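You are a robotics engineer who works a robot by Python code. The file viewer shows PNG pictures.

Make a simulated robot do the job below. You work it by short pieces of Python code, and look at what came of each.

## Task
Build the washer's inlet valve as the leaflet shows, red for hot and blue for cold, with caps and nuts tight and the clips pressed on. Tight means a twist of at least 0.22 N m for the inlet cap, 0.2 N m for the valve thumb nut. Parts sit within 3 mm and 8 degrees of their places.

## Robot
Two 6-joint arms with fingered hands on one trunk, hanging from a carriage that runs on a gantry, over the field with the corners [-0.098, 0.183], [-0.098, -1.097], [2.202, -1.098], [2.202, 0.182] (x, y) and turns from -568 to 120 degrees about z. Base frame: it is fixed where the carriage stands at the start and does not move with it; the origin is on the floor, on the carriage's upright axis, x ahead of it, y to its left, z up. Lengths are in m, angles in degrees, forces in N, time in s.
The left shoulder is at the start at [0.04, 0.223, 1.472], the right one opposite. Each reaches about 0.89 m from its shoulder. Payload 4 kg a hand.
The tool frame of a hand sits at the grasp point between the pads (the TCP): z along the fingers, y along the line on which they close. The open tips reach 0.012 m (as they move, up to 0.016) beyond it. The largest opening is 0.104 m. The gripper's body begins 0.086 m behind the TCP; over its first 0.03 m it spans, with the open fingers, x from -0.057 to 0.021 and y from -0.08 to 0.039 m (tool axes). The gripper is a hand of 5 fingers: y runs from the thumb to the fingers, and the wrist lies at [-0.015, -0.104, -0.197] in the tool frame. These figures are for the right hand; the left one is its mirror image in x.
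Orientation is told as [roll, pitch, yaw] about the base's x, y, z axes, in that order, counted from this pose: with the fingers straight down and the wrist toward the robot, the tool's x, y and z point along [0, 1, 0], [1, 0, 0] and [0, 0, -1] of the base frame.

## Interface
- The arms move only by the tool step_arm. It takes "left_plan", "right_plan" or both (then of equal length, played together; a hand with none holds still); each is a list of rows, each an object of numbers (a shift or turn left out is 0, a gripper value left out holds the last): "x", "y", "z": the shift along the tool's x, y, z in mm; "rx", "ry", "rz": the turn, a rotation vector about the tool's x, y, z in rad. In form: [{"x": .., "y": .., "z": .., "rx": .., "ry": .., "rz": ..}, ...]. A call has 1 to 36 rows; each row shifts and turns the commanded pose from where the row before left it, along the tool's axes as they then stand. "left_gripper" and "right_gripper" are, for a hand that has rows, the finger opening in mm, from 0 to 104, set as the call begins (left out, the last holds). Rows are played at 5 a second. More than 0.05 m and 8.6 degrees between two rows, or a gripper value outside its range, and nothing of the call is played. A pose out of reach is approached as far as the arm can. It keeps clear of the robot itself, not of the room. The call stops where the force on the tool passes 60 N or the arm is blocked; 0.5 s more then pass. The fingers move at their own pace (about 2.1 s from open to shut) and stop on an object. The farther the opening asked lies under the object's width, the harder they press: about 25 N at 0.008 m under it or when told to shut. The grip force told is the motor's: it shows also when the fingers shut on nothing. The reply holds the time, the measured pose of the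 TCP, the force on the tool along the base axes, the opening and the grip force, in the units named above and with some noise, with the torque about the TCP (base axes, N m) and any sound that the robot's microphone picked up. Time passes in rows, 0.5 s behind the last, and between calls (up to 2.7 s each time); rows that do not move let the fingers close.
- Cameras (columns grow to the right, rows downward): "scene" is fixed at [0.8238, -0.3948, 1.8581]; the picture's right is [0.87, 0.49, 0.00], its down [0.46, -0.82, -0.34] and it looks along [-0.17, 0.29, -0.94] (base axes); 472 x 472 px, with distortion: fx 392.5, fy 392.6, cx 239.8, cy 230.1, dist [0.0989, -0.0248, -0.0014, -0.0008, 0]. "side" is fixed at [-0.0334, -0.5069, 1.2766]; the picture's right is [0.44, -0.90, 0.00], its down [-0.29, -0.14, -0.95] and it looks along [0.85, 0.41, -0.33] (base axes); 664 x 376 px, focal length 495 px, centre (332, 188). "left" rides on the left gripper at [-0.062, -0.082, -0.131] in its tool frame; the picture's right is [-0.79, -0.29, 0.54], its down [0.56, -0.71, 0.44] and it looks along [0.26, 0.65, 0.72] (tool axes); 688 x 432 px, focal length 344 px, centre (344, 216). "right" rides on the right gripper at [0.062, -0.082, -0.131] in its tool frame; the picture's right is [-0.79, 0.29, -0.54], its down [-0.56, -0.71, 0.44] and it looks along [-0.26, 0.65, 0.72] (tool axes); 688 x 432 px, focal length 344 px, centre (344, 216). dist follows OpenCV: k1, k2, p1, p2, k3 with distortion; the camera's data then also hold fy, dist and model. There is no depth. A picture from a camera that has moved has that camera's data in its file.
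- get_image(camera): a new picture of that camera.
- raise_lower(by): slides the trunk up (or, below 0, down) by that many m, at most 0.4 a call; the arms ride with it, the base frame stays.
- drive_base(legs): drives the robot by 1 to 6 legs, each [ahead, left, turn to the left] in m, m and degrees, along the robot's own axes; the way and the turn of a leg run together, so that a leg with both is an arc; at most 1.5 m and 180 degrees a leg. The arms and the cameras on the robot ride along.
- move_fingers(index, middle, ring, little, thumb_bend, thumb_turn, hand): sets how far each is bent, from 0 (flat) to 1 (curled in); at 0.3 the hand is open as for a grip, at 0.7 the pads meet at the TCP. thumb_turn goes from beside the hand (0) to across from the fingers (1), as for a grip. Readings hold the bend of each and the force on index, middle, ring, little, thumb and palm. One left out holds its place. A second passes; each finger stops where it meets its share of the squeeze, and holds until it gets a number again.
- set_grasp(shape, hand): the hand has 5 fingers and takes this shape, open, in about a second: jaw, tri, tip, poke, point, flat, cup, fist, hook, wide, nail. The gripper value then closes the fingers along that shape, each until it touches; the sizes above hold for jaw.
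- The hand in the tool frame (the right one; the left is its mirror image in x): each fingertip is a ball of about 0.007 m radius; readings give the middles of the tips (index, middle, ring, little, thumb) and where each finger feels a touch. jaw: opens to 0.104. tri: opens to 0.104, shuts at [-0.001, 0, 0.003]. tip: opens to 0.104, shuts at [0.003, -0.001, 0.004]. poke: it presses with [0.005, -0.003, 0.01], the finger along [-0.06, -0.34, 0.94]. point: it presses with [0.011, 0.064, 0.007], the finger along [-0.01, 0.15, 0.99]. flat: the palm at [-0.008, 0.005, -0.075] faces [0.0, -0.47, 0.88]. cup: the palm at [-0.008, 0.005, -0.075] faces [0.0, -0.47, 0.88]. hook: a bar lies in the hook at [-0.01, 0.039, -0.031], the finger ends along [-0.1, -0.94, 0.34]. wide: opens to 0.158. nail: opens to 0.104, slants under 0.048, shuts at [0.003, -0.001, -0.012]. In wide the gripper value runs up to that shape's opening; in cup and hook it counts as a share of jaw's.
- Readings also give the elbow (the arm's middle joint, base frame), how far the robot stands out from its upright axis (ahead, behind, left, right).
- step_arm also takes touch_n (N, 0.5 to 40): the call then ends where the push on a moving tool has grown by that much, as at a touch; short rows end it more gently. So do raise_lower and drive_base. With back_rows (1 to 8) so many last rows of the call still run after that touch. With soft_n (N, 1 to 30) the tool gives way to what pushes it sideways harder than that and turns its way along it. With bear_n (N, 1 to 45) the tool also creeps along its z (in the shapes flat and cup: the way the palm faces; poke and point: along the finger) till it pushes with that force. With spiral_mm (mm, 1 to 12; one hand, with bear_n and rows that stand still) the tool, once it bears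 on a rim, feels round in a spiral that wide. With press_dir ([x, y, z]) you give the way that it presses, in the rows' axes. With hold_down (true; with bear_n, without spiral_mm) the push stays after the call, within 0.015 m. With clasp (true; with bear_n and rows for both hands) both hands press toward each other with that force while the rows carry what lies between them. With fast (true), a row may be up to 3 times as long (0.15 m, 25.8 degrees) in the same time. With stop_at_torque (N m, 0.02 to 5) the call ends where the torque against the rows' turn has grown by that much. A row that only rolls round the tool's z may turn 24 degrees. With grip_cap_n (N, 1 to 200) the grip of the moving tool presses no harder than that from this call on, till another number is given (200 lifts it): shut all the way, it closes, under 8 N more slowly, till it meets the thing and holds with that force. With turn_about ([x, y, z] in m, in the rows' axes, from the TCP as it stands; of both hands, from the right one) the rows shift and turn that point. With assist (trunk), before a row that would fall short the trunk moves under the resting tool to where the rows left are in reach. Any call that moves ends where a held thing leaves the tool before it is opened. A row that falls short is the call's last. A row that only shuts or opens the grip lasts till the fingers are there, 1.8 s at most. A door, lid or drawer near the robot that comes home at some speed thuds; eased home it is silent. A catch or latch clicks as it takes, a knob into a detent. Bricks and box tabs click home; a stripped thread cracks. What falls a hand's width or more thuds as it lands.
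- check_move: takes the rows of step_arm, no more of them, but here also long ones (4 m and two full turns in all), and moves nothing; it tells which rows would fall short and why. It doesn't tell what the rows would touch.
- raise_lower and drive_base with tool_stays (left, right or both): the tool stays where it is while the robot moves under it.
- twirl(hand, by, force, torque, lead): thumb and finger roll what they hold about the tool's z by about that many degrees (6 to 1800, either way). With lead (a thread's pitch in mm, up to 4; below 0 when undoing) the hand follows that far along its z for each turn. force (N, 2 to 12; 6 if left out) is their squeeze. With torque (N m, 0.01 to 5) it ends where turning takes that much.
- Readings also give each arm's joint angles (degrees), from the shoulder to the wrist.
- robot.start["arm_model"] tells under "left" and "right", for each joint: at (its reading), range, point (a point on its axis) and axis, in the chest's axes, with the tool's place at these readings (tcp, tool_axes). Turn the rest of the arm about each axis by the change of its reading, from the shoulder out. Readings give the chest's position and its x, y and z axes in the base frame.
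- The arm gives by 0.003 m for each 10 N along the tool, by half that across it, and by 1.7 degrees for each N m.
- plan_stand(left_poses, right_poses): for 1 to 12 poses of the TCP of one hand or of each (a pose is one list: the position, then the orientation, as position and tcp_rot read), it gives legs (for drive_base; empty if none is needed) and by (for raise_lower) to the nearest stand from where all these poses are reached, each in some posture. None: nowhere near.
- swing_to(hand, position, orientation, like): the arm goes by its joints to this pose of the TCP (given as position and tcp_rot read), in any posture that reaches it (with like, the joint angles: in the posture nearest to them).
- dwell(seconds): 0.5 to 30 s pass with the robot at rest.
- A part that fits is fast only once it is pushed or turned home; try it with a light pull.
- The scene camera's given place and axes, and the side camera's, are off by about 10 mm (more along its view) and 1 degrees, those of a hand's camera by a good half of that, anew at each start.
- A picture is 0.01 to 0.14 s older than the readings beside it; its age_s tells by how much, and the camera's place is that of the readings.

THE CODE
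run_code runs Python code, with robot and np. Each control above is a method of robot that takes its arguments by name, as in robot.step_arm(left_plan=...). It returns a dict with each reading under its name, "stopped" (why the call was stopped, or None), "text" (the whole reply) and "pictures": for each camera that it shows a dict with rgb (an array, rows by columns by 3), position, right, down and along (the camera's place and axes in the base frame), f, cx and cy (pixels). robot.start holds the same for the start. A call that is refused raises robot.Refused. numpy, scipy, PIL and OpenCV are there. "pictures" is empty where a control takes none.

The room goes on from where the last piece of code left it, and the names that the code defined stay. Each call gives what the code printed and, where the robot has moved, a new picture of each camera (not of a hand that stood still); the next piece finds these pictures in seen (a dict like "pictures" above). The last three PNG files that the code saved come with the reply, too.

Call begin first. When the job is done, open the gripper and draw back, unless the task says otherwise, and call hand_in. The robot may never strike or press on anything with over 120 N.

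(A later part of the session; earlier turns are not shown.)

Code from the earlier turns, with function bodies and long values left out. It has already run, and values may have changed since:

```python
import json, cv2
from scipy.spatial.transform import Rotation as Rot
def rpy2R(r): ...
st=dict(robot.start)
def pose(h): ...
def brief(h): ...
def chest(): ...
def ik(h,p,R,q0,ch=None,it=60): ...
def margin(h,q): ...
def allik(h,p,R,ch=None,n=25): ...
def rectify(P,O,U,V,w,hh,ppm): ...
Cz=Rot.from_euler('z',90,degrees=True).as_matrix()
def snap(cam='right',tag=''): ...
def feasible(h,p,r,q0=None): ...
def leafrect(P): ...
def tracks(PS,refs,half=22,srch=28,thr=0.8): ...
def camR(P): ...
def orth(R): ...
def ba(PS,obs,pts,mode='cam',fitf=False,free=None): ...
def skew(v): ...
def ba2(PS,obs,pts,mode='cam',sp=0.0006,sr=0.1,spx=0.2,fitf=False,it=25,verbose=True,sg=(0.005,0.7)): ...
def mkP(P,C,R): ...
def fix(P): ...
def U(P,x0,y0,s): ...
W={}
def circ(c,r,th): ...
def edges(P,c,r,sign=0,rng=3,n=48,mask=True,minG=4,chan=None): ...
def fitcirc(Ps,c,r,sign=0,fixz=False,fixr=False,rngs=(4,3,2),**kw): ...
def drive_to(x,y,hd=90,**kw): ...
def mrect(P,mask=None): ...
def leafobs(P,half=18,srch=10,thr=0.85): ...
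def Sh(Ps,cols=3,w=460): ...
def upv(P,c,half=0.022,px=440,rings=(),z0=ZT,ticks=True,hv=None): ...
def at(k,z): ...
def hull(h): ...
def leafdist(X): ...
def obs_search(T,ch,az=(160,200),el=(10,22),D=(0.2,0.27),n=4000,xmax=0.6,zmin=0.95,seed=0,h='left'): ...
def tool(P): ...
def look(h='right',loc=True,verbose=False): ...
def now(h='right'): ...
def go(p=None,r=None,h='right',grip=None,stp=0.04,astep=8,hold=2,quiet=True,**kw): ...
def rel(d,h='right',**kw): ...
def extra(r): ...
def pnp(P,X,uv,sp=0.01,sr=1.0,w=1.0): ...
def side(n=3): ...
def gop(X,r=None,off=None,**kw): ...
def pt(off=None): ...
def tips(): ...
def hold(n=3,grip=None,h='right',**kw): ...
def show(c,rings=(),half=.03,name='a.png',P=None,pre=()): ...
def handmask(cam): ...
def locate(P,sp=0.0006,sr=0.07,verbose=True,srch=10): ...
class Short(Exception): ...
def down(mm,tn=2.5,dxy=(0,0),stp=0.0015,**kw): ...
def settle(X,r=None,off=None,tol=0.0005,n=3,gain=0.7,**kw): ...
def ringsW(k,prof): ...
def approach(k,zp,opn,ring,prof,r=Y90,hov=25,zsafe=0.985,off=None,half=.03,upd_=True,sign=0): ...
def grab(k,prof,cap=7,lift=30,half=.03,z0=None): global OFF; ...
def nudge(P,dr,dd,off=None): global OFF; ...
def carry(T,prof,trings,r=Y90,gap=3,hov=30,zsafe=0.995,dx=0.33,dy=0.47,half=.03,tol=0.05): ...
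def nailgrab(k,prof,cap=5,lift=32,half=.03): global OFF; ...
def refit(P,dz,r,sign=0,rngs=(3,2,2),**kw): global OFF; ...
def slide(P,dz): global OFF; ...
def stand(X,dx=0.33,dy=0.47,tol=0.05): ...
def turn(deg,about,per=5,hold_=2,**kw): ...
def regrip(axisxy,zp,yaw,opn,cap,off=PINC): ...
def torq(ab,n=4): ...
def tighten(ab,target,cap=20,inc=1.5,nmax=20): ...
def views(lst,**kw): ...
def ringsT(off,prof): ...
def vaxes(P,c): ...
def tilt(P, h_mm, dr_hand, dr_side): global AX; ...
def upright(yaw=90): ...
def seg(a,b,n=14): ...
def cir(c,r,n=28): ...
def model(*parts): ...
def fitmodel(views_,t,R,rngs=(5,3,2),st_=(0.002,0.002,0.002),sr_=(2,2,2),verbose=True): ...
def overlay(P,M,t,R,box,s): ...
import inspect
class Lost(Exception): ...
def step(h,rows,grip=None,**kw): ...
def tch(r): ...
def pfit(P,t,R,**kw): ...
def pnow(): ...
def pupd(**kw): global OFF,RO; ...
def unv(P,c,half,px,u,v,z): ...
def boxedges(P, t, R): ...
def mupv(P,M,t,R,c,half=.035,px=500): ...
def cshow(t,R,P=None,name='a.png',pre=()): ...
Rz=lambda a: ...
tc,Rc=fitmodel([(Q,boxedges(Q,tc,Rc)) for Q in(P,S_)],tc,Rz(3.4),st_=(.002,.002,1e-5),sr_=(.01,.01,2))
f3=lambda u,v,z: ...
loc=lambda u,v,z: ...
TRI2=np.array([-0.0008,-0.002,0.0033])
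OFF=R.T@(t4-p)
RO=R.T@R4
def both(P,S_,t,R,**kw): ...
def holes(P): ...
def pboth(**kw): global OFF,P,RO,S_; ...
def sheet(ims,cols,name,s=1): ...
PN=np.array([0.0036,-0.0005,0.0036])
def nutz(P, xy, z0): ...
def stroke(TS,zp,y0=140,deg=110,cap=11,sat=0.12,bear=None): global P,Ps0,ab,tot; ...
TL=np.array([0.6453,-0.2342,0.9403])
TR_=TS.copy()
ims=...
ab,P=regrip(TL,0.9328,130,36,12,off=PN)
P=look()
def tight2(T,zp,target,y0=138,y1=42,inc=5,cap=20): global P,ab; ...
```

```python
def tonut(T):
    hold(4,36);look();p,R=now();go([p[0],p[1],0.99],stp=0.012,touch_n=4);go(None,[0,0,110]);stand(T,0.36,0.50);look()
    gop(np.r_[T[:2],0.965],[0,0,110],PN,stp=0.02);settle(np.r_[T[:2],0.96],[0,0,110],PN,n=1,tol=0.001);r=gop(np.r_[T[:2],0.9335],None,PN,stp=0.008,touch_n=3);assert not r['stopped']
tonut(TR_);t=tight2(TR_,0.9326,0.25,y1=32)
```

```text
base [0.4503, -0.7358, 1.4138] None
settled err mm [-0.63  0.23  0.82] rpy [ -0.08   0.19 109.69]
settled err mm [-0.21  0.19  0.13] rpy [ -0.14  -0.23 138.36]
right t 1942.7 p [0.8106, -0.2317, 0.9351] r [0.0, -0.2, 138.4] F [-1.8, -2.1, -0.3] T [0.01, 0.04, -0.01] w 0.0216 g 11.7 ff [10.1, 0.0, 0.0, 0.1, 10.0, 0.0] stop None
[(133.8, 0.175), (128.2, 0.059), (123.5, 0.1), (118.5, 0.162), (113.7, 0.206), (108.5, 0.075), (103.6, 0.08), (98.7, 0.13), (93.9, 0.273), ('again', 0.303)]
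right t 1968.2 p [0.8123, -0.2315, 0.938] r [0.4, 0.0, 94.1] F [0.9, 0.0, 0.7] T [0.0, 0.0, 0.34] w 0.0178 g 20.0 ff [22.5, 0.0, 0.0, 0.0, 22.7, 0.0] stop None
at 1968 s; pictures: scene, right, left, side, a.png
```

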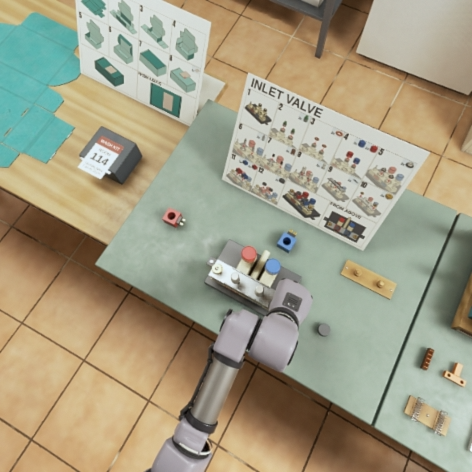

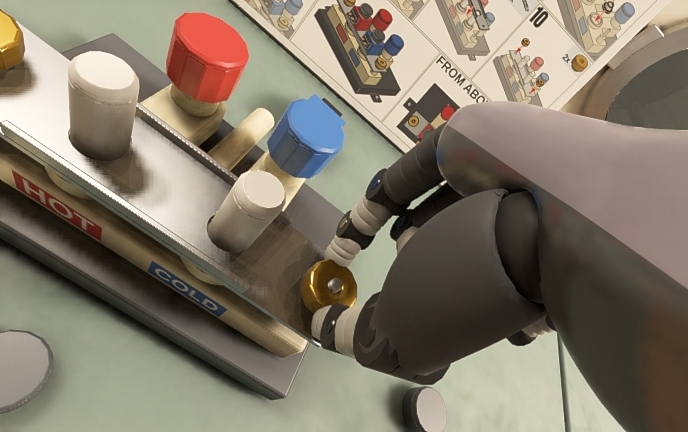

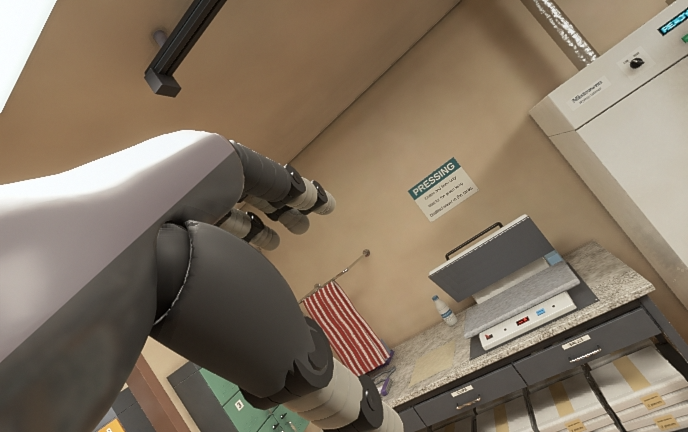

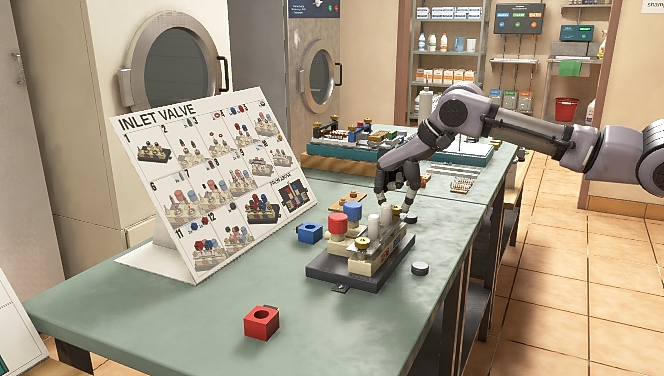

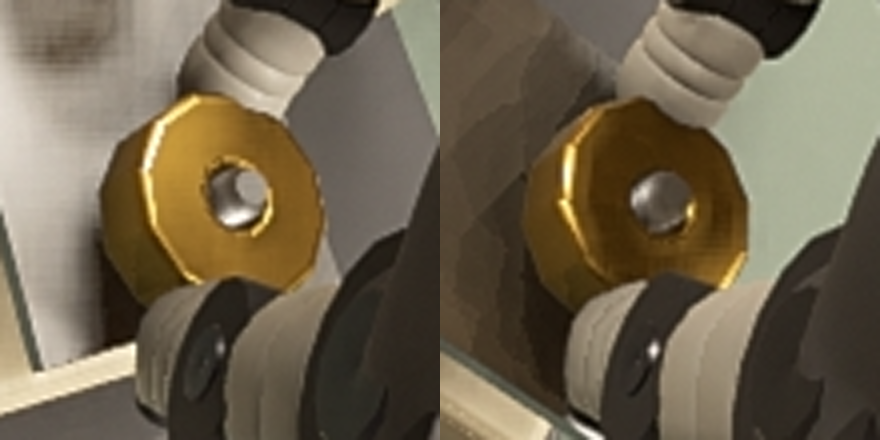

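```python
tonut(TL);t=tight2(TL,0.9326,0.265,y1=42,inc=3.5)
```

```text
base [0.2857, -0.7335, 1.4137] None
settled err mm [-0.2  -0.42 -0.21] rpy [ -0.11   0.06 110.09]
settled err mm [ 0.13  0.36 -0.07] rpy [ -0.07   0.08 138.13]
right t 1985.3 p [0.6478, -0.2306, 0.9353] r [-0.1, 0.1, 138.1] F [-0.1, -0.4, 0.8] T [-0.01, -0.01, 0.03] w 0.0222 g 7.7 ff [5.9, 0.0, 0.0, 0.1, 6.2, 0.0] stop None
[(134.7, 0.113), (130.9, 0.03), (127.5, 0.012), (124.2, 0.044), (120.7, 0.083), (117.1, 0.144), (113.8, 0.17), (110.3, 0.18), (106.6, 0.225), (103.2, 0.213), (99.8, 0.183), (96.1, 0.211), (92.9, 0.227), (89.3, 0.218), (85.8, 0.247), (82.3, 0.253), (79.0, 0.235), (75.3, 0.242), (71.5, 0.026), (67.9, 0.043), (64.4, -0.076), (60.9, -0.052), (57.1, -0.088), (53.9, -0.092), (50.2, -0.048), (46.7, -0.076), (43.2, -0.03)]
right t 2049.2 p [0.6558, -0.2383, 0.9348] r [-0.6, -0.6, 43.2] F [12.5, -0.2, 0.4] T [0.04, -0.02, -0.07] w 0.0122 g 20.2 ff [15.2, 0.0, 0.0, 0.0, 13.6, 0.1] stop None
at 2049 s; pictures: scene, right, left, side, a.png
```

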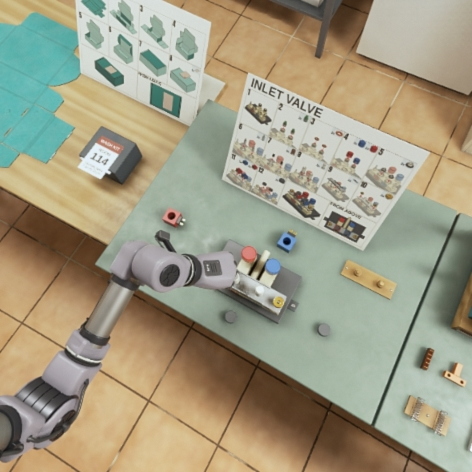

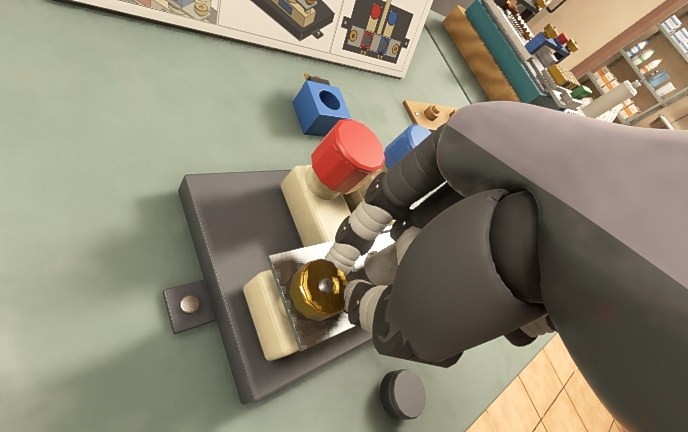

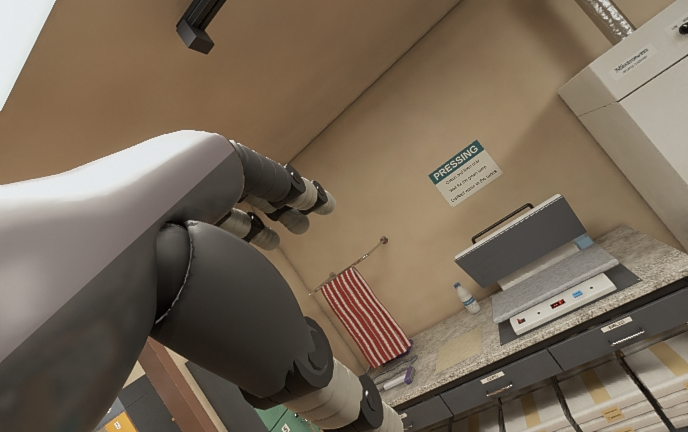

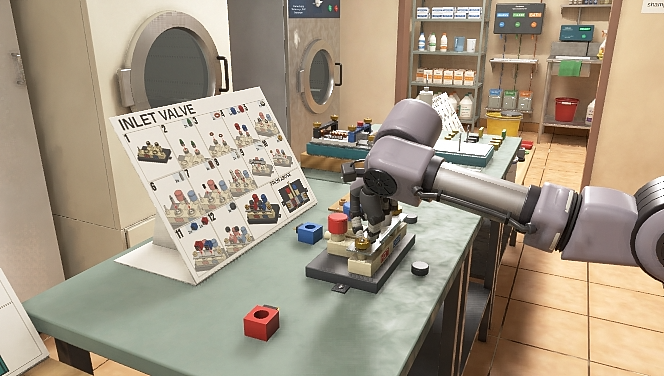

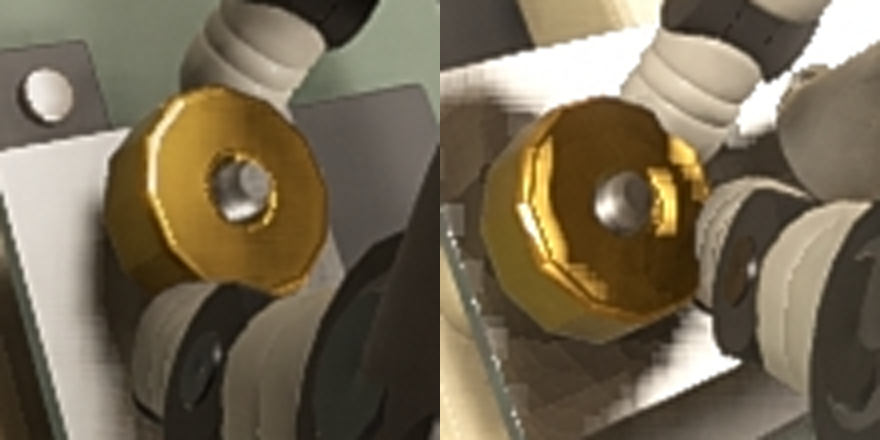

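```python
hold(5,38);brief('right');look();p,R=now();go([p[0],p[1],0.985],stp=0.008,touch_n=4);go(None,[0,0,110])
robot.set_grasp(shape='tri',hand='right');hold(3,38);P=look()
PT=np.array([-0.0008,-0.0025,0.0034])
print(st['right_fingertips'])
gop(np.r_[TL[:2],0.965],[0,0,110],PT,stp=0.02);settle(np.r_[TL[:2],0.96],[0,0,110],PT,n=1,tol=0.001);r=gop(np.r_[TL[:2],0.9335],None,PT,stp=0.008,touch_n=3)
ab,P=regrip(TL,0.9326,125,38,12,off=PT);r=hold(3);print(ab,tch(r),st['right_fingertips'])
sheet([cv2.resize(P['rgb'][215:365,270:420],None,fx=4,fy=4,interpolation=cv2.INTER_CUBIC),upv(side(),TL,.035,px=600)],2,'a.png')
```

```text
right t 2053.0 p [0.6532, -0.2367, 0.9356] r [0.0, -0.2, 43.3] F [-0.2, -0.1, 0.2] T [0.02, 0.01, 0.0] w 0.0391 g 0.1 ff [0.4, 0.0, 0.1, 0.0, 0.1, 0.0] stop None
[[0.0081, 0.0257, 0.004], [-0.0095, 0.0261, 0.0038], [-0.026, -0.0073, -0.056], [-0.0423, -0.0094, -0.0621], [0.0003, -0.0266, 0.0032]]
settled err mm [ 0.27  0.35 -0.39] rpy [ -0.24   0.18 110.16]
settled err mm [-0.33  0.24 -0.54] rpy [ -0.02   0.2  125.03]
right t 2069.8 p [0.6422, -0.2325, 0.9352] r [0.0, 0.2, 125.1] F [-1.2, 1.5, 0.1] T [0.03, -0.03, 0.01] w 0.0174 g 8.4 ff [3.3, 5.1, 0.0, 0.0, 7.5, 0.1] stop None
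[-0.001  -0.0031  0.0029] ['right_touch: [[0.0039, 0.0087, 0.0041], [-0.0069, 0.0094, 0.0038], -, -, [-0.0002, -0.0154, 0.0029]]'] [[0.0074, 0.0141, 0.0043], [-0.0098, 0.012, 0.0037], [-0.0271, -0.004, -0.066], [-0.0438, -0.007, -0.0707], [0.0006, -0.0197, 0.0022]]
at 2071 s; pictures: scene, right, side, a.png
```

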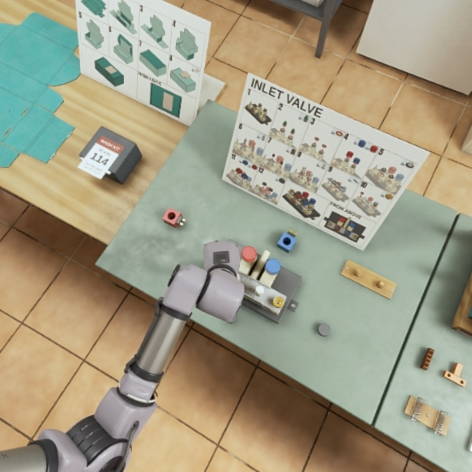

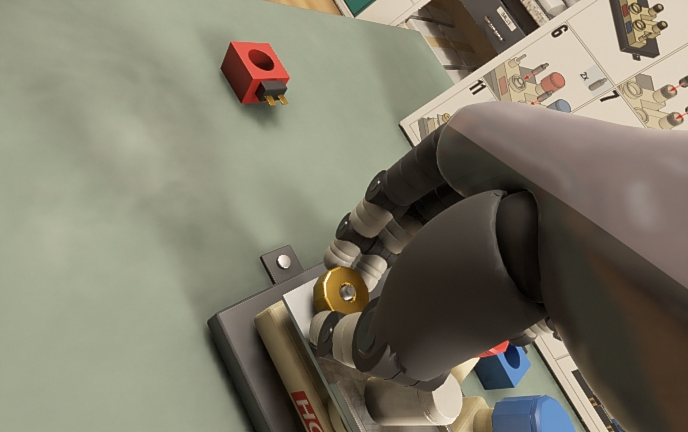

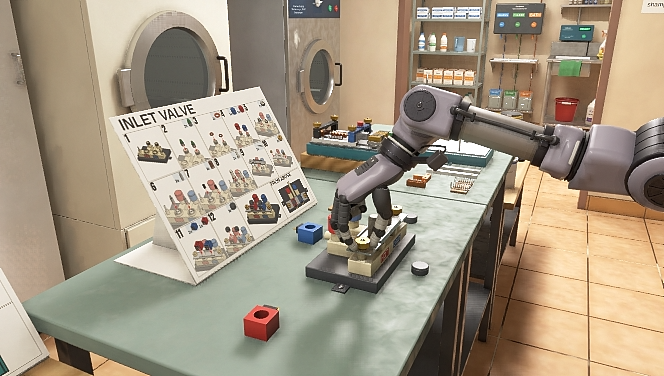

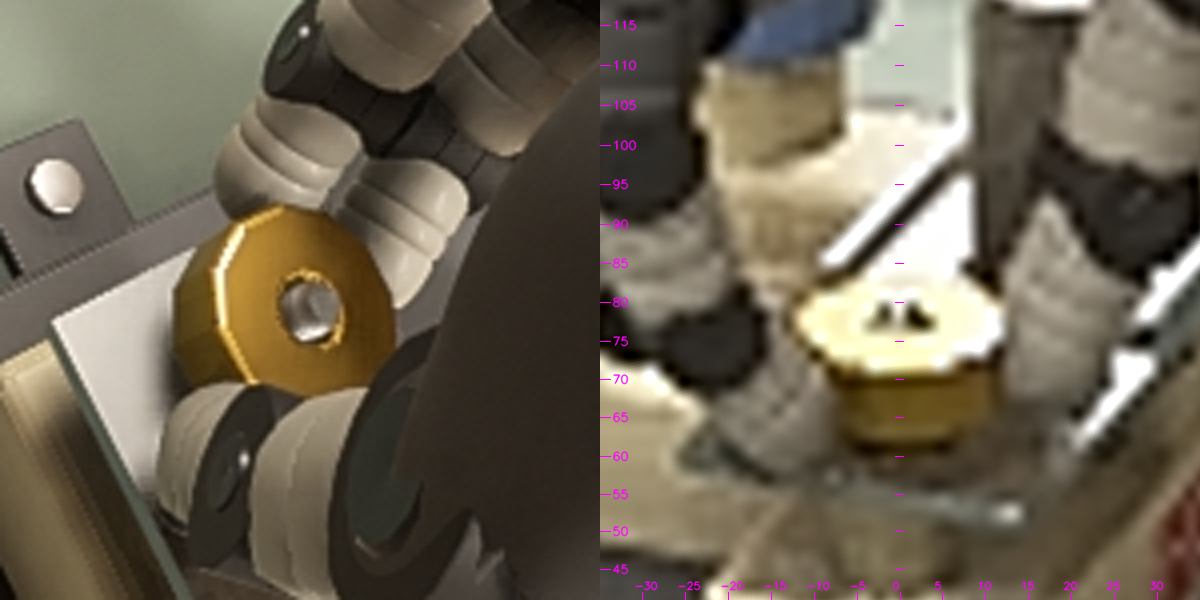

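```python
def topv(P,T,z=0.9362,half=.018,ppm=9000):
    return np.ascontiguousarray(rectify(P,np.array([T[0]-half,T[1]+half,z]),np.array([1.,0,0]),np.array([0,-1.,0]),2*half+1e-9,2*half+1e-9,ppm))
def tight3(T,target,y1=48,inc=3,cap=22):
    global P
    hold(4,0,grip_cap_n=cap);ims=[topv(look(),T)];log=[];t=torq(ab,2);tm=0;i=0
    while st['right_tcp_rot'][2]-inc>y1-1:
        r=step('right',[{'rz':float(np.radians(inc/2))}]*2+[{'x':0}],turn_about=[float(ab[0]),float(ab[1]),0.0])
        t=torq(ab,4);F=np.hypot(*st['right_ft_force'][:2]);log.append((st['right_tcp_rot'][2],round(t,3),round(F,1)));i+=1
        if i%4==0: ims.append(topv(look(),T))
        if F>7 or (tm>0.15 and t<tm-0.13): log.append('slip');break
        tm=max(tm,t)
        if t>=target:
            t=torq(ab,6);log.append(('again',round(t,3)))
            if t>=target-0.008: break
    print(log);brief('right');print(tch(hold(1)));P=look();ims.append(topv(P,T));sheet(ims,5,'a.png');return t
t=tight3(TL,0.28)
```

```text
[(121.8, 0.068, np.float64(3.3)), (119.0, 0.131, np.float64(0.4)), (116.2, 0.171, np.float64(1.5)), (113.3, 0.232, np.float64(2.1)), (110.3, 0.245, np.float64(3.6)), (107.5, 0.254, np.float64(3.3)), (104.4, 0.269, np.float64(5.2)), (101.2, 0.267, np.float64(4.0)), (98.5, 0.322, np.float64(4.0)), ('again', 0.325)]
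right t 2100.5 p [0.645, -0.232, 0.9353] r [-0.1, 0.3, 98.5] F [4.7, -1.7, 0.4] T [0.05, 0.0, 0.34] w 0.0142 g 22.5 ff [11.2, 10.0, 0.0, 0.0, 24.8, 0.0] stop None
['right_touch: [[0.005, 0.0091, 0.003], [-0.0075, 0.0067, 0.0027], -, -, [0.0009, -0.0154, 0.0019]]']
at 2101 s; pictures: scene, right, side, a.png
```

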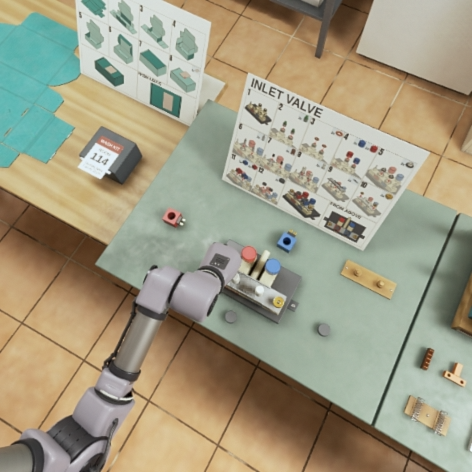

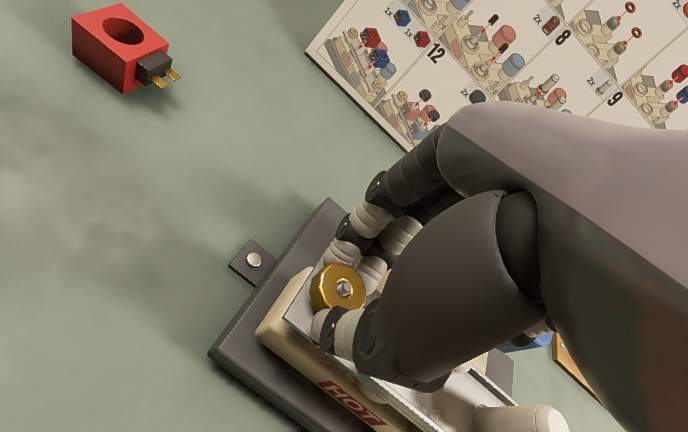

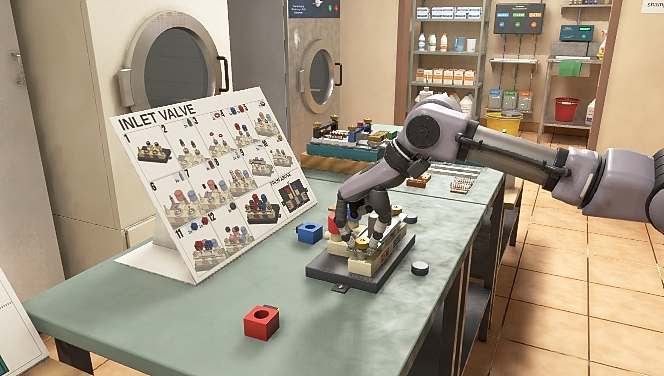

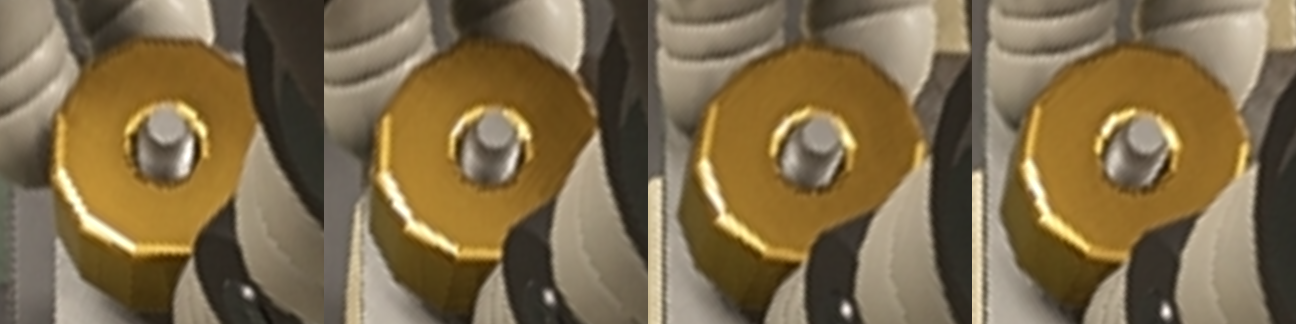

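```python
def tonut(T,off):
    hold(5,38);look();p,R=now();go([p[0],p[1],0.99],stp=0.012,touch_n=4);go(None,[0,0,110]);stand(T,0.36,0.50);look()
    gop(np.r_[T[:2],0.965],[0,0,110],off,stp=0.02);settle(np.r_[T[:2],0.96],[0,0,110],off,n=1,tol=0.001);r=gop(np.r_[T[:2],0.9335],None,off,stp=0.008,touch_n=3);assert not r['stopped']
tonut(TR_,PT);ab,P=regrip(TR_,0.9326,125,38,12,off=PT);print(ab)
t=tight3(TR_,0.275,y1=40,inc=2.5)
```

```text
base [0.4475, -0.7342, 1.4136] None
settled err mm [-1.17 -0.01  0.48] rpy [ -0.2   -0.06 110.23]
settled err mm [-0.7   0.29 -0.05] rpy [  0.1   -0.1  124.86]
right t 2118.0 p [0.8064, -0.2326, 0.936] r [0.2, -0.1, 124.9] F [-1.0, -0.1, 0.9] T [-0.02, -0.02, -0.01] w 0.0157 g 11.8 ff [5.8, 6.2, 0.0, 0.0, 11.2, 0.0] stop None
[-0.0014 -0.0032  0.0034]
[(122.2, 0.027, np.float64(0.5)), (120.0, 0.105, np.float64(3.2)), (117.6, 0.214, np.float64(2.9)), (115.6, 0.25, np.float64(3.0)), (112.9, 0.27, np.float64(2.6)), (110.1, 0.133, np.float64(2.1)), 'slip']
right t 2136.8 p [0.8079, -0.2314, 0.9356] r [0.0, -0.2, 110.1] F [2.0, 0.5, 2.3] T [0.03, 0.01, 0.11] w 0.0116 g 21.8 ff [12.9, 8.6, 0.0, 0.0, 21.9, 0.0] stop None
['right_touch: [[0.0065, 0.0092, 0.0041], [-0.0062, 0.0074, 0.0042], -, -, [0.0003, -0.0149, 0.0028]]']
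at 2137 s; pictures: scene, right, left, side, a.png
```

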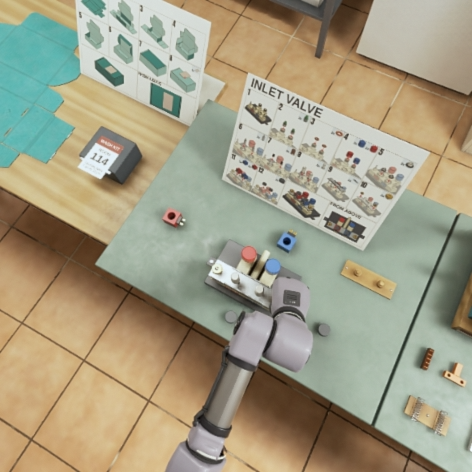

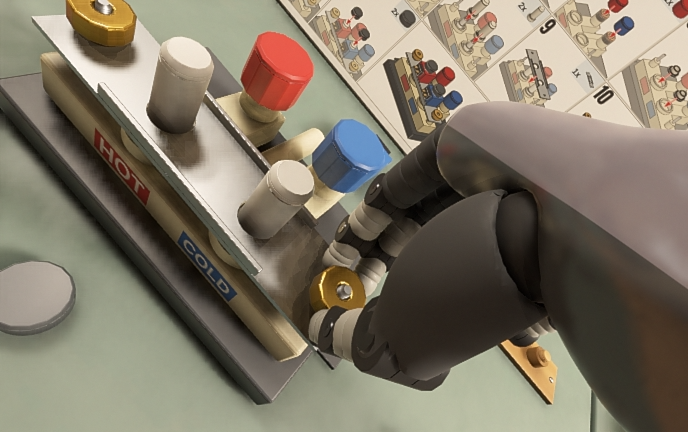

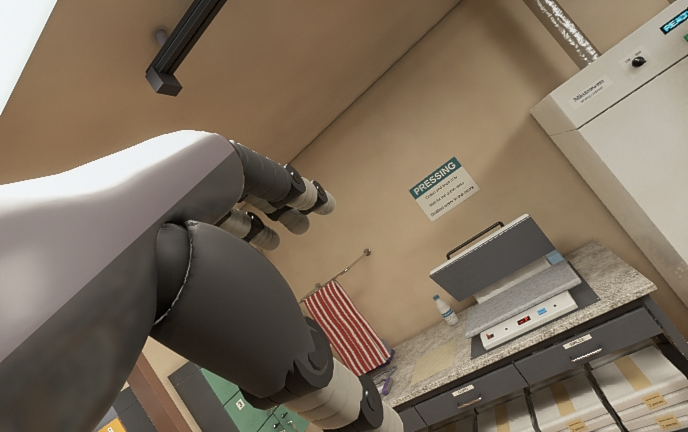

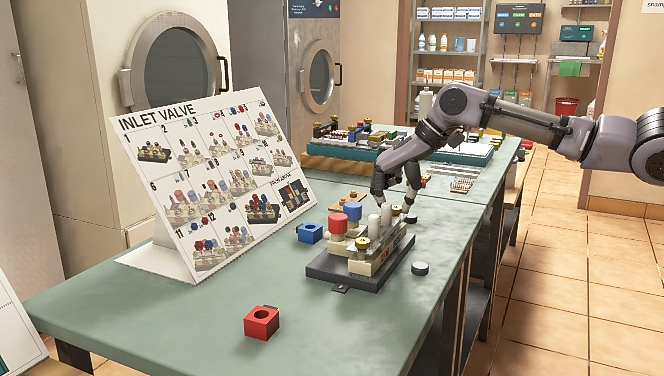

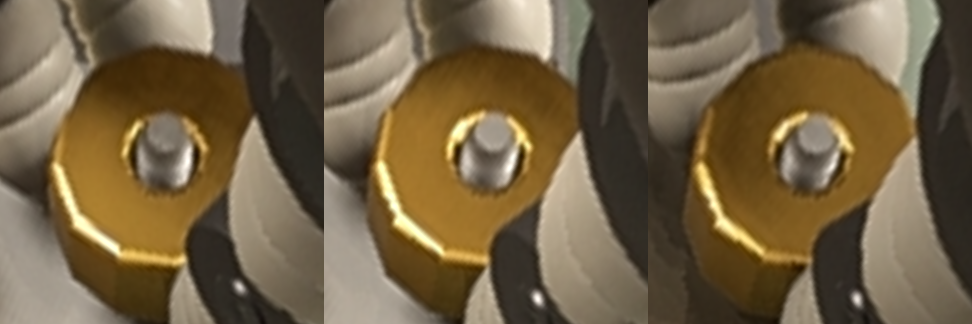

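```python
t=tight3(TR_,0.28,y1=50,inc=2.5)
```

```text
[(107.8, 0.161, np.float64(1.7)), (105.1, 0.165, np.float64(0.5)), (103.0, 0.211, np.float64(0.5)), (100.2, 0.279, np.float64(3.8)), (98.0, 0.326, np.float64(3.0)), ('again', 0.341)]
right t 2155.8 p [0.8093, -0.2309, 0.9348] r [0.0, -0.1, 98.0] F [3.2, -1.5, 1.3] T [-0.01, 0.02, 0.38] w 0.0115 g 21.8 ff [15.1, 7.1, 0.0, 0.0, 25.3, 0.1] stop None
['right_touch: [[0.0047, 0.009, 0.0043], [-0.009, 0.0061, 0.004], -, -, [0.0008, -0.0147, 0.0035]]']
at 2156 s; pictures: scene, right, side, a.png
```

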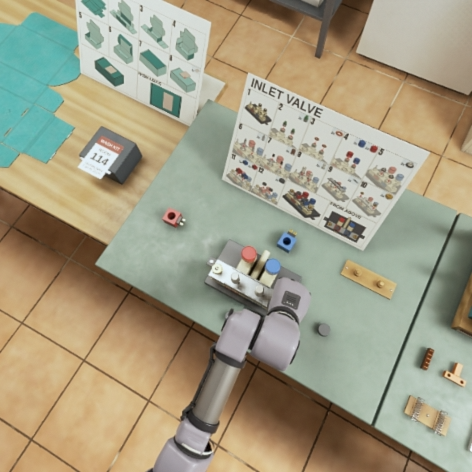

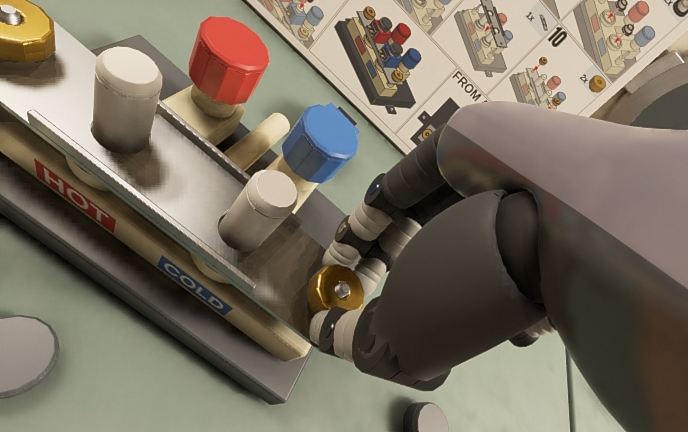

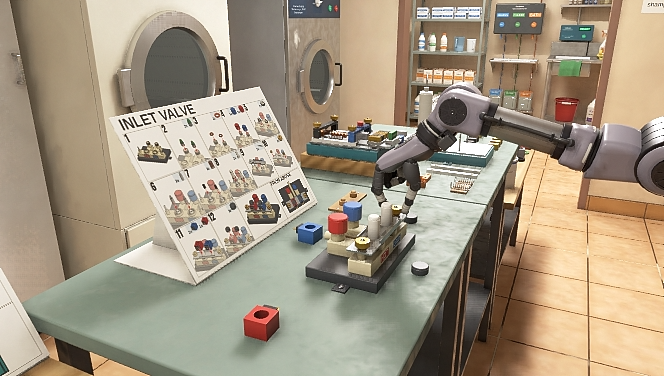

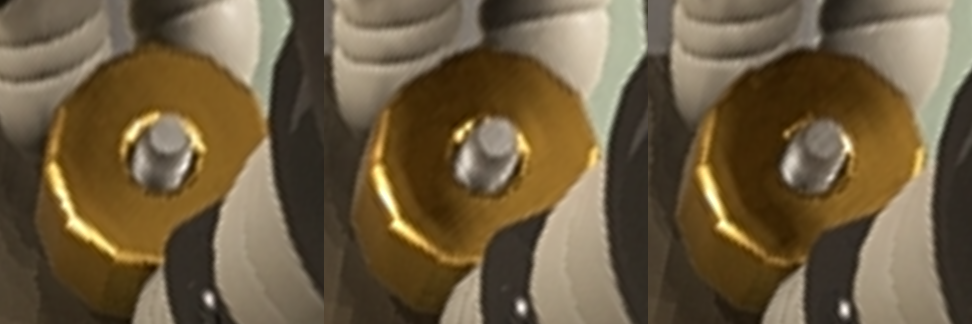

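```python
hold(5,38);look();p,R=now();go([p[0],p[1],1.0],stp=0.012,touch_n=4);go(None,[0,0,90]);brief('right');print(st['right_joint angles'])
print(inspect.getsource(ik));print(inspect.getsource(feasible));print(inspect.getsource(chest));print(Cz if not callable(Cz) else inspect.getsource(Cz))
print([(j['range']) for j in robot.start['arm_model']['right']['joints']] if 'joints' in robot.start['arm_model']['right'] else robot.start['arm_model']['right'])
```

```text
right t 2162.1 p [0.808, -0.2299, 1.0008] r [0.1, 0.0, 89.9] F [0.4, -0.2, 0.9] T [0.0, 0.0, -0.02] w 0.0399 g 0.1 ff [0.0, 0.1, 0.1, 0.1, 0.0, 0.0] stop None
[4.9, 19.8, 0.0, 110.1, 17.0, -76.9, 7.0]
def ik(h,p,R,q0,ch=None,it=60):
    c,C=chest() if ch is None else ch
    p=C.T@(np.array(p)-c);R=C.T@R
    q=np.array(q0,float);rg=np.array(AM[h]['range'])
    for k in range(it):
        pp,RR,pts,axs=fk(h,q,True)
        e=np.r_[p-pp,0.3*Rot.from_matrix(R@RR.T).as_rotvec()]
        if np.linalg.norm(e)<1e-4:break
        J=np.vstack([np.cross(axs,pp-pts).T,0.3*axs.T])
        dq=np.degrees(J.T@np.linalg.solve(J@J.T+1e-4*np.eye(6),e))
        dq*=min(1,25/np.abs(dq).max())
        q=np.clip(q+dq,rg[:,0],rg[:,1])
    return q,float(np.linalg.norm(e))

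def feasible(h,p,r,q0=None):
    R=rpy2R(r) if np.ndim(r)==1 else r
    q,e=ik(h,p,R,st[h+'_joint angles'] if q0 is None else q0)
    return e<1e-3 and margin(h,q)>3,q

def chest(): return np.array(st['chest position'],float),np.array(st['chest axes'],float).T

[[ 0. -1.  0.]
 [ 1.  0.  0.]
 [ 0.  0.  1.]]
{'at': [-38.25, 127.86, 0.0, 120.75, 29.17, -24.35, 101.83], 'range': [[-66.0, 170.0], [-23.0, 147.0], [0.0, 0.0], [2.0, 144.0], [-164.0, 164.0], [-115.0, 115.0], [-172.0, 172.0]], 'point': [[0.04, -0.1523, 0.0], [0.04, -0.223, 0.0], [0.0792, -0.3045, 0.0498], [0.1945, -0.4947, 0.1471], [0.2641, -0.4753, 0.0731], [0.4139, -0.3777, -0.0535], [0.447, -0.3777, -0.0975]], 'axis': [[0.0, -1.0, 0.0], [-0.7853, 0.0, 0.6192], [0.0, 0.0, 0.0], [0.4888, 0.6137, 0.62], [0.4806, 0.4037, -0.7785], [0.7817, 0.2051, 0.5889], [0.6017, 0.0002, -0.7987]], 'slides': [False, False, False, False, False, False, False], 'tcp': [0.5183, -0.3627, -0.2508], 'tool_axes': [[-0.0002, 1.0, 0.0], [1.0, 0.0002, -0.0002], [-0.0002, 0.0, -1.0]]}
at 2162 s; pictures: scene, right, side
```

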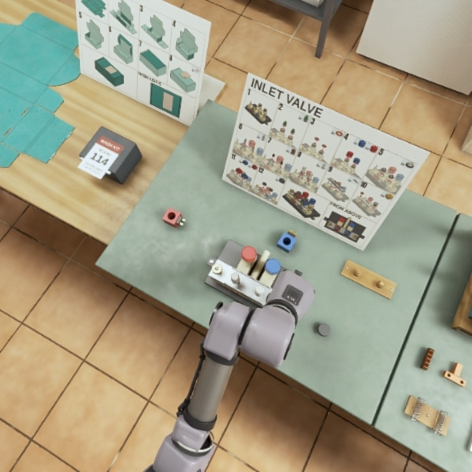

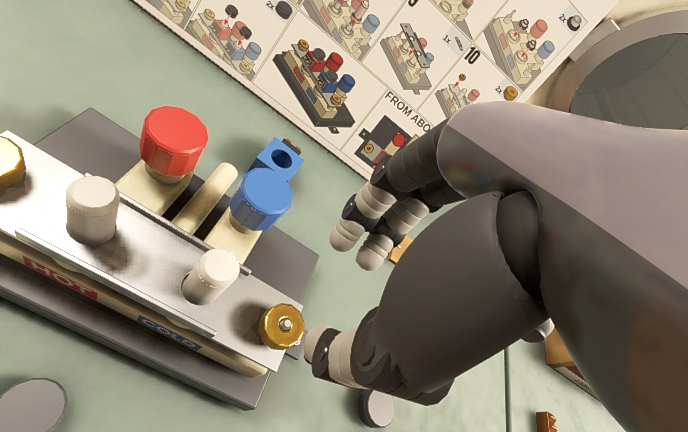

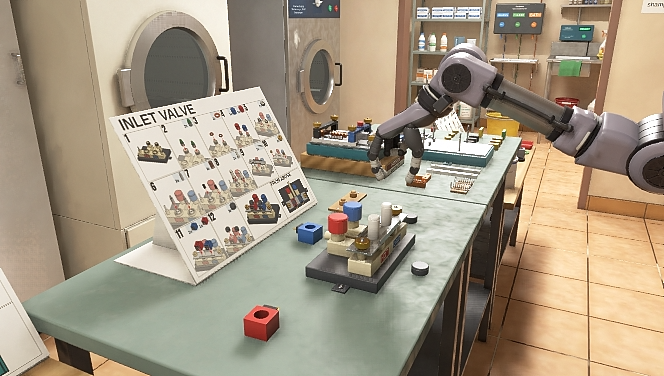

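```python
def sweep(dx,dy,z,yaws,cz=1.414):
    q=np.array(st['right_joint angles'],float);out=[]
    for y in yaws:
        q,e=ik('right',[dx,dy,z],rpy2R([0,0,y]),q,(np.array([0,0,cz]),Cz));out.append((y,q.round(0),round(e,4),round(margin('right',q))))
    return out
for dx,dy in((0.36,0.50),(0.42,0.48),(0.46,0.44),(0.42,0.54),(0.5,0.48)):
    for z in(0.945,1.01):
        o=sweep(dx,dy,z,range(90,-16,-15));print(dx,dy,z,o[-2],o[-1][1:])
print()
for dx,dy in((0.36,0.50),(0.30,0.50),(0.24,0.50),(0.30,0.55),(0.2,0.55)):
    for z in(0.883,1.0):
        o=sweep(dx,dy,z,range(90,196,15));print(dx,dy,z,o[-2],o[-1][1:])
```

```text
0.36 0.5 0.945 (0, array([ 19.,  -2.,   0.,  78., -39., -96.,  86.]), 0.0001, 19) (array([  23.,   -2.,    0.,   71.,  -39., -103.,  100.]), 0.0001, 12)
0.36 0.5 1.01 (0, array([  21.,   -2.,    0.,   86.,  -41., -104.,   79.]), 0.0001, 11) (array([  26.,   -2.,    0.,   80.,  -41., -111.,   93.]), 0.0001, 4)
0.42 0.48 0.945 (0, array([ 16.,   6.,   0.,  82., -31., -96.,  85.]), 0.0001, 19) (array([  20.,    5.,    0.,   75.,  -32., -103.,   97.]), 0.0001, 12)
0.42 0.48 1.01 (0, array([  18.,    7.,    0.,   91.,  -32., -105.,   78.]), 0.0001, 10) (array([  23.,    6.,    0.,   84.,  -33., -112.,   91.]), 0.0001, 3)
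0.46 0.44 0.945 (0, array([  9.,  13.,   0.,  90., -25., -97.,  85.]), 0.0001, 18) (array([  14.,   12.,    0.,   84.,  -26., -104.,   96.]), 0.0001, 11)
0.46 0.44 1.01 (0, array([  11.,   15.,    0.,   99.,  -24., -107.,   80.]), 0.0001, 8) (array([  16.,   13.,    0.,   92.,  -26., -114.,   91.]), 0.0001, 1)
0.42 0.54 0.945 (0, array([ 26.,   5.,   0.,  66., -33., -91.,  87.]), 0.0001, 24) (array([ 32.,   4.,   0.,  58., -32., -97., 100.]), 0.0001, 18)
0.42 0.54 1.01 (0, array([  28.,    6.,    0.,   76.,  -33., -100.,   81.]), 0.0001, 15) (array([  33.,    5.,    0.,   67.,  -33., -106.,   94.]), 0.0001, 9)
0.5 0.48 0.945 (0, array([ 16.,  16.,   0.,  78., -21., -92.,  84.]), 0.0001, 23) (array([ 22.,  15.,   0.,  71., -23., -99.,  96.]), 0.0001, 16)
0.5 0.48 1.01 (0, array([  18.,   19.,    0.,   87.,  -20., -102.,   80.]), 0.0001, 13) (array([  23.,   17.,    0.,   80.,  -22., -108.,   91.]), 0.0001, 7)

0.36 0.5 0.883 (180, array([ 29.,  21.,   0.,  58.,  55., -96., -99.]), 0.0, 19) (array([  37.,   18.,    0.,   46.,   48., -102., -116.]), 0.0, 13)
0.36 0.5 1.0 (180, array([  27.,   27.,    0.,   82.,   65., -108.,  -81.]), 0.0, 7) (array([  33.,   24.,    0.,   74.,   60., -115.,  -96.]), 0.0153, 0)
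0.3 0.5 0.883 (180, array([ 26.,  16.,   0.,  67.,  51., -96., -93.]), 0.0, 19) (array([  32.,   13.,    0.,   58.,   46., -103., -108.]), 0.0, 12)
0.3 0.5 1.0 (180, array([  25.,   20.,    0.,   88.,   60., -109.,  -76.]), 0.0, 6) (array([  30.,   17.,    0.,   81.,   57., -115.,  -90.]), 0.02, 0)
0.24 0.5 0.883 (180, array([ 24.,   9.,   0.,  72.,  45., -97., -88.]), 0.0, 18) (array([  29.,    7.,    0.,   64.,   42., -103., -103.]), 0.0, 12)
0.24 0.5 1.0 (180, array([  25.,   12.,    0.,   92.,   52., -111.,  -73.]), 0.0, 4) (array([  29.,   10.,    0.,   85.,   51., -115.,  -86.]), 0.0257, 0)
0.3 0.55 0.883 (180, array([  39.,   13.,    0.,   45.,   47.,  -92., -100.]), 0.0, 23) (array([  52.,   11.,    0.,   22.,   40.,  -92., -120.]), 0.0035, 20)
0.3 0.55 1.0 (180, array([  36.,   16.,    0.,   73.,   53., -108.,  -82.]), 0.0, 7) (array([  42.,   14.,    0.,   63.,   49., -115.,  -98.]), 0.0, 0)
0.2 0.55 0.883 (180, array([ 34.,   3.,   0.,  56.,  40., -91., -91.]), 0.0, 24) (array([  42.,    2.,    0.,   42.,   37.,  -95., -107.]), 0.0, 20)
0.2 0.55 1.0 (180, array([  33.,    4.,    0.,   79.,   43., -108.,  -77.]), 0.0, 7) (array([  39.,    3.,    0.,   70.,   42., -115.,  -91.]), 0.0, 0)
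at 2162 s; pictures: none, as the robot has not moved
```

```python
def cgrab(tc,Rc,yaw,zp=0.0205,opn=46,cap=10):
    global OFF,RO,P
    X=tc+[0,0,zp];hold(2,opn)
    gop(X+[0,0,.035],[0,0,yaw],TRI2,stp=0.02,touch_n=3);P=look();S_=side()
    tc,Rc2=fitmodel([(Q,boxedges(Q,tc,Rc)) for Q in(P,S_)],tc,Rc,st_=(.002,.002,1e-5),sr_=(.01,.01,2));print(tc,Rot.from_matrix(Rc2).as_euler('xyz',degrees=True))
    i0=mupv(P,boxedges(P,tc,Rc2)[0],tc,Rc2,tc+[0,0,.014])
    yaw+=np.degrees(Rot.from_matrix(Rc2@Rc.T).as_rotvec()[2]);Rc=Rc2;X=tc+[0,0,zp]
    settle(X+[0,0,.02],[0,0,yaw],TRI2,n=2,tol=0.001)
    r=gop(X,None,TRI2,stp=0.008,touch_n=2);assert not r['stopped'];P=settle(X,[0,0,yaw],TRI2,touch_n=2)
    p,Rt=now();OFF=Rt.T@(tc-p);RO=Rt.T@Rc
    r=hold(6,0,grip_cap_n=cap);brief('right');print(tch(r))
    rel([0,0,15],stp=0.005);cfit(pre=[i0])
def cfit(pre=(),name='a.png',useside=True,**kw):
    global OFF,RO,P
    P=look();S_=side();t,R=pnow()
    t,R=fitmodel([(Q,boxedges(Q,t,R)) for Q in((P,S_) if useside else (P,))],t,R,**kw);p,Rt=now();OFF=Rt.T@(t-p);RO=Rt.T@R
    print('coil',t.round(4),Rot.from_matrix(R).as_euler('xyz',degrees=True).round(2),'OFF',(OFF*1000).round(2));cshow(t,R,P,name,pre);return t,R
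TRI2=np.array([-0.0008,-0.0012,0.0033])
stand(tc,0.34,0.47);look()
cgrab(tc,Rc,92.6)
```

```text
base [0.1204, -0.7322, 1.4138] None
base [0.1208, -0.6326, 1.4143] None
fit d [ 0.57  0.22 -0.  ] [ 0.   -0.   -0.16] res 0.47
[ 0.4601 -0.1608  0.86  ] [ 0.0005 -0.0003  2.4292]
settled err mm [ 0.25  0.29 -0.29] rpy [ 0.09  0.05 92.38]
settled err mm [ 0.18 -0.29  0.36] rpy [ 0.09  0.12 92.39]
right t 2176.1 p [0.4595, -0.1594, 0.8848] r [0.1, 0.0, 92.4] F [0.7, 0.7, 0.8] T [0.03, -0.01, -0.01] w 0.031 g 10.3 ff [4.1, 5.9, 0.0, 0.0, 9.6, 0.0] stop None
['right_touch: [[0.0087, 0.0169, 0.0039], [-0.0108, 0.017, 0.0039], -, -, [0.0005, -0.0198, 0.0032]]']
fit d [ 0.16  0.13 -0.07] [ 0.05  0.83 -0.65] res 0.43
coil [ 0.4594 -0.1617  0.8747] [0.11 0.83 1.76] OFF [-0.83 -0.73 24.22]
at 2177 s; pictures: scene, right, left, side, a.png
```

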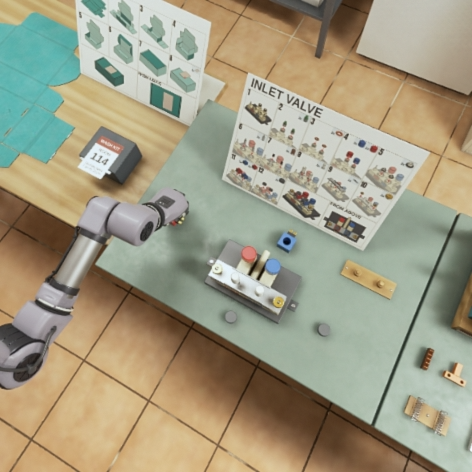

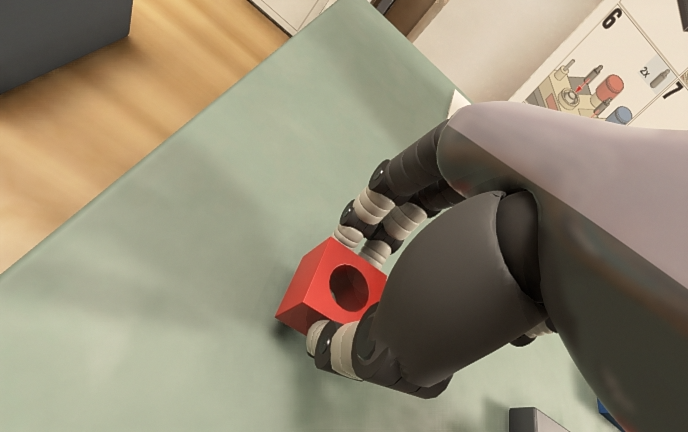

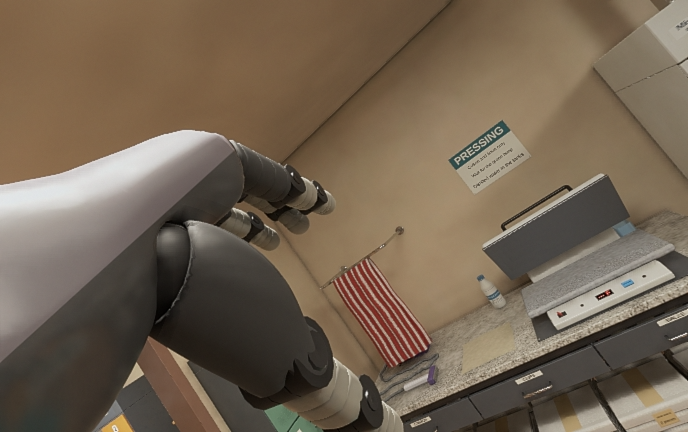

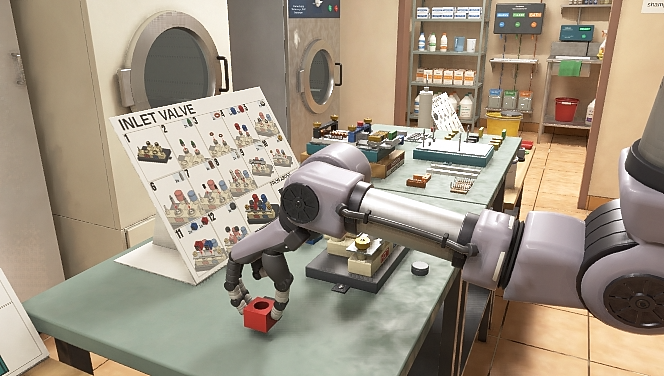

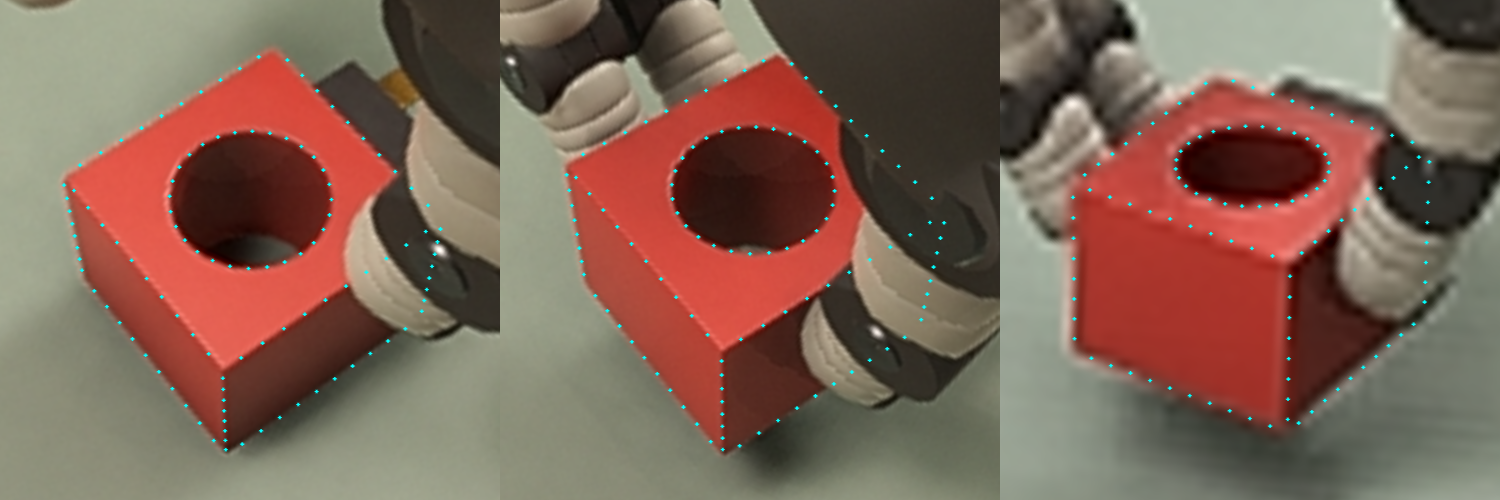

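```python
p,R=now();go([p[0],p[1],1.0],stp=0.012)
drive_to(0.121,-0.754);drive_to(0.275,-0.754);look();brief('right')
go([0.79,-0.225,1.0],[0,0,90],stp=0.02);Pa=look(verbose=True)
go([0.745,-0.21,1.0],[0,0,70],stp=0.02,astep=5);Pb=look(verbose=True);S_=side(6)
for k in('ttL','ttR'):
    print(k,W[k],fitcirc([Pa,Pb],np.r_[W[k][:2],0.9615],0.0083,0,mask=False,rngs=(3,2)))
sheet([upv(Q,np.r_[W[k][:2],0.955],.02,px=360,rings=[(np.r_[W[k][:2],0.9615],0.0083),(np.r_[W[k][:2],0.9225],0.0107)]) for k in('ttL','ttR') for Q in(Pa,Pb,S_)],3,'a.png')
```

```text
base [0.1202, -0.7555, 1.4135] None
base [0.2736, -0.7525, 1.4145] None
right t 2182.9 p [0.6145, -0.2805, 0.9995] r [0.0, -0.1, 92.8] F [0.4, 0.3, -0.6] T [0.01, 0.0, 0.0] w 0.0306 g 10.4 ff [3.9, 5.6, 0.1, 0.0, 9.6, 0.0] stop None
loc n 67 1 d [0.14 0.23 0.61] [ 0.04  0.1  -0.04]
loc n 68 0 d [-0.27 -0.07  0.43] [ 0.02  0.04 -0.03]
ttL [ 0.6947 -0.2349  0.9624] (array([ 0.6951, -0.2347,  0.9619]), np.float64(0.008036764622099547), 0.33060321738486315, 2)
ttR [ 0.7588 -0.2346  0.9618] (array([ 0.7589, -0.2342,  0.9623]), np.float64(0.007949510887266595), 0.41898079025802143, 2)
at 2188 s; pictures: scene, right, left, side, a.png
```

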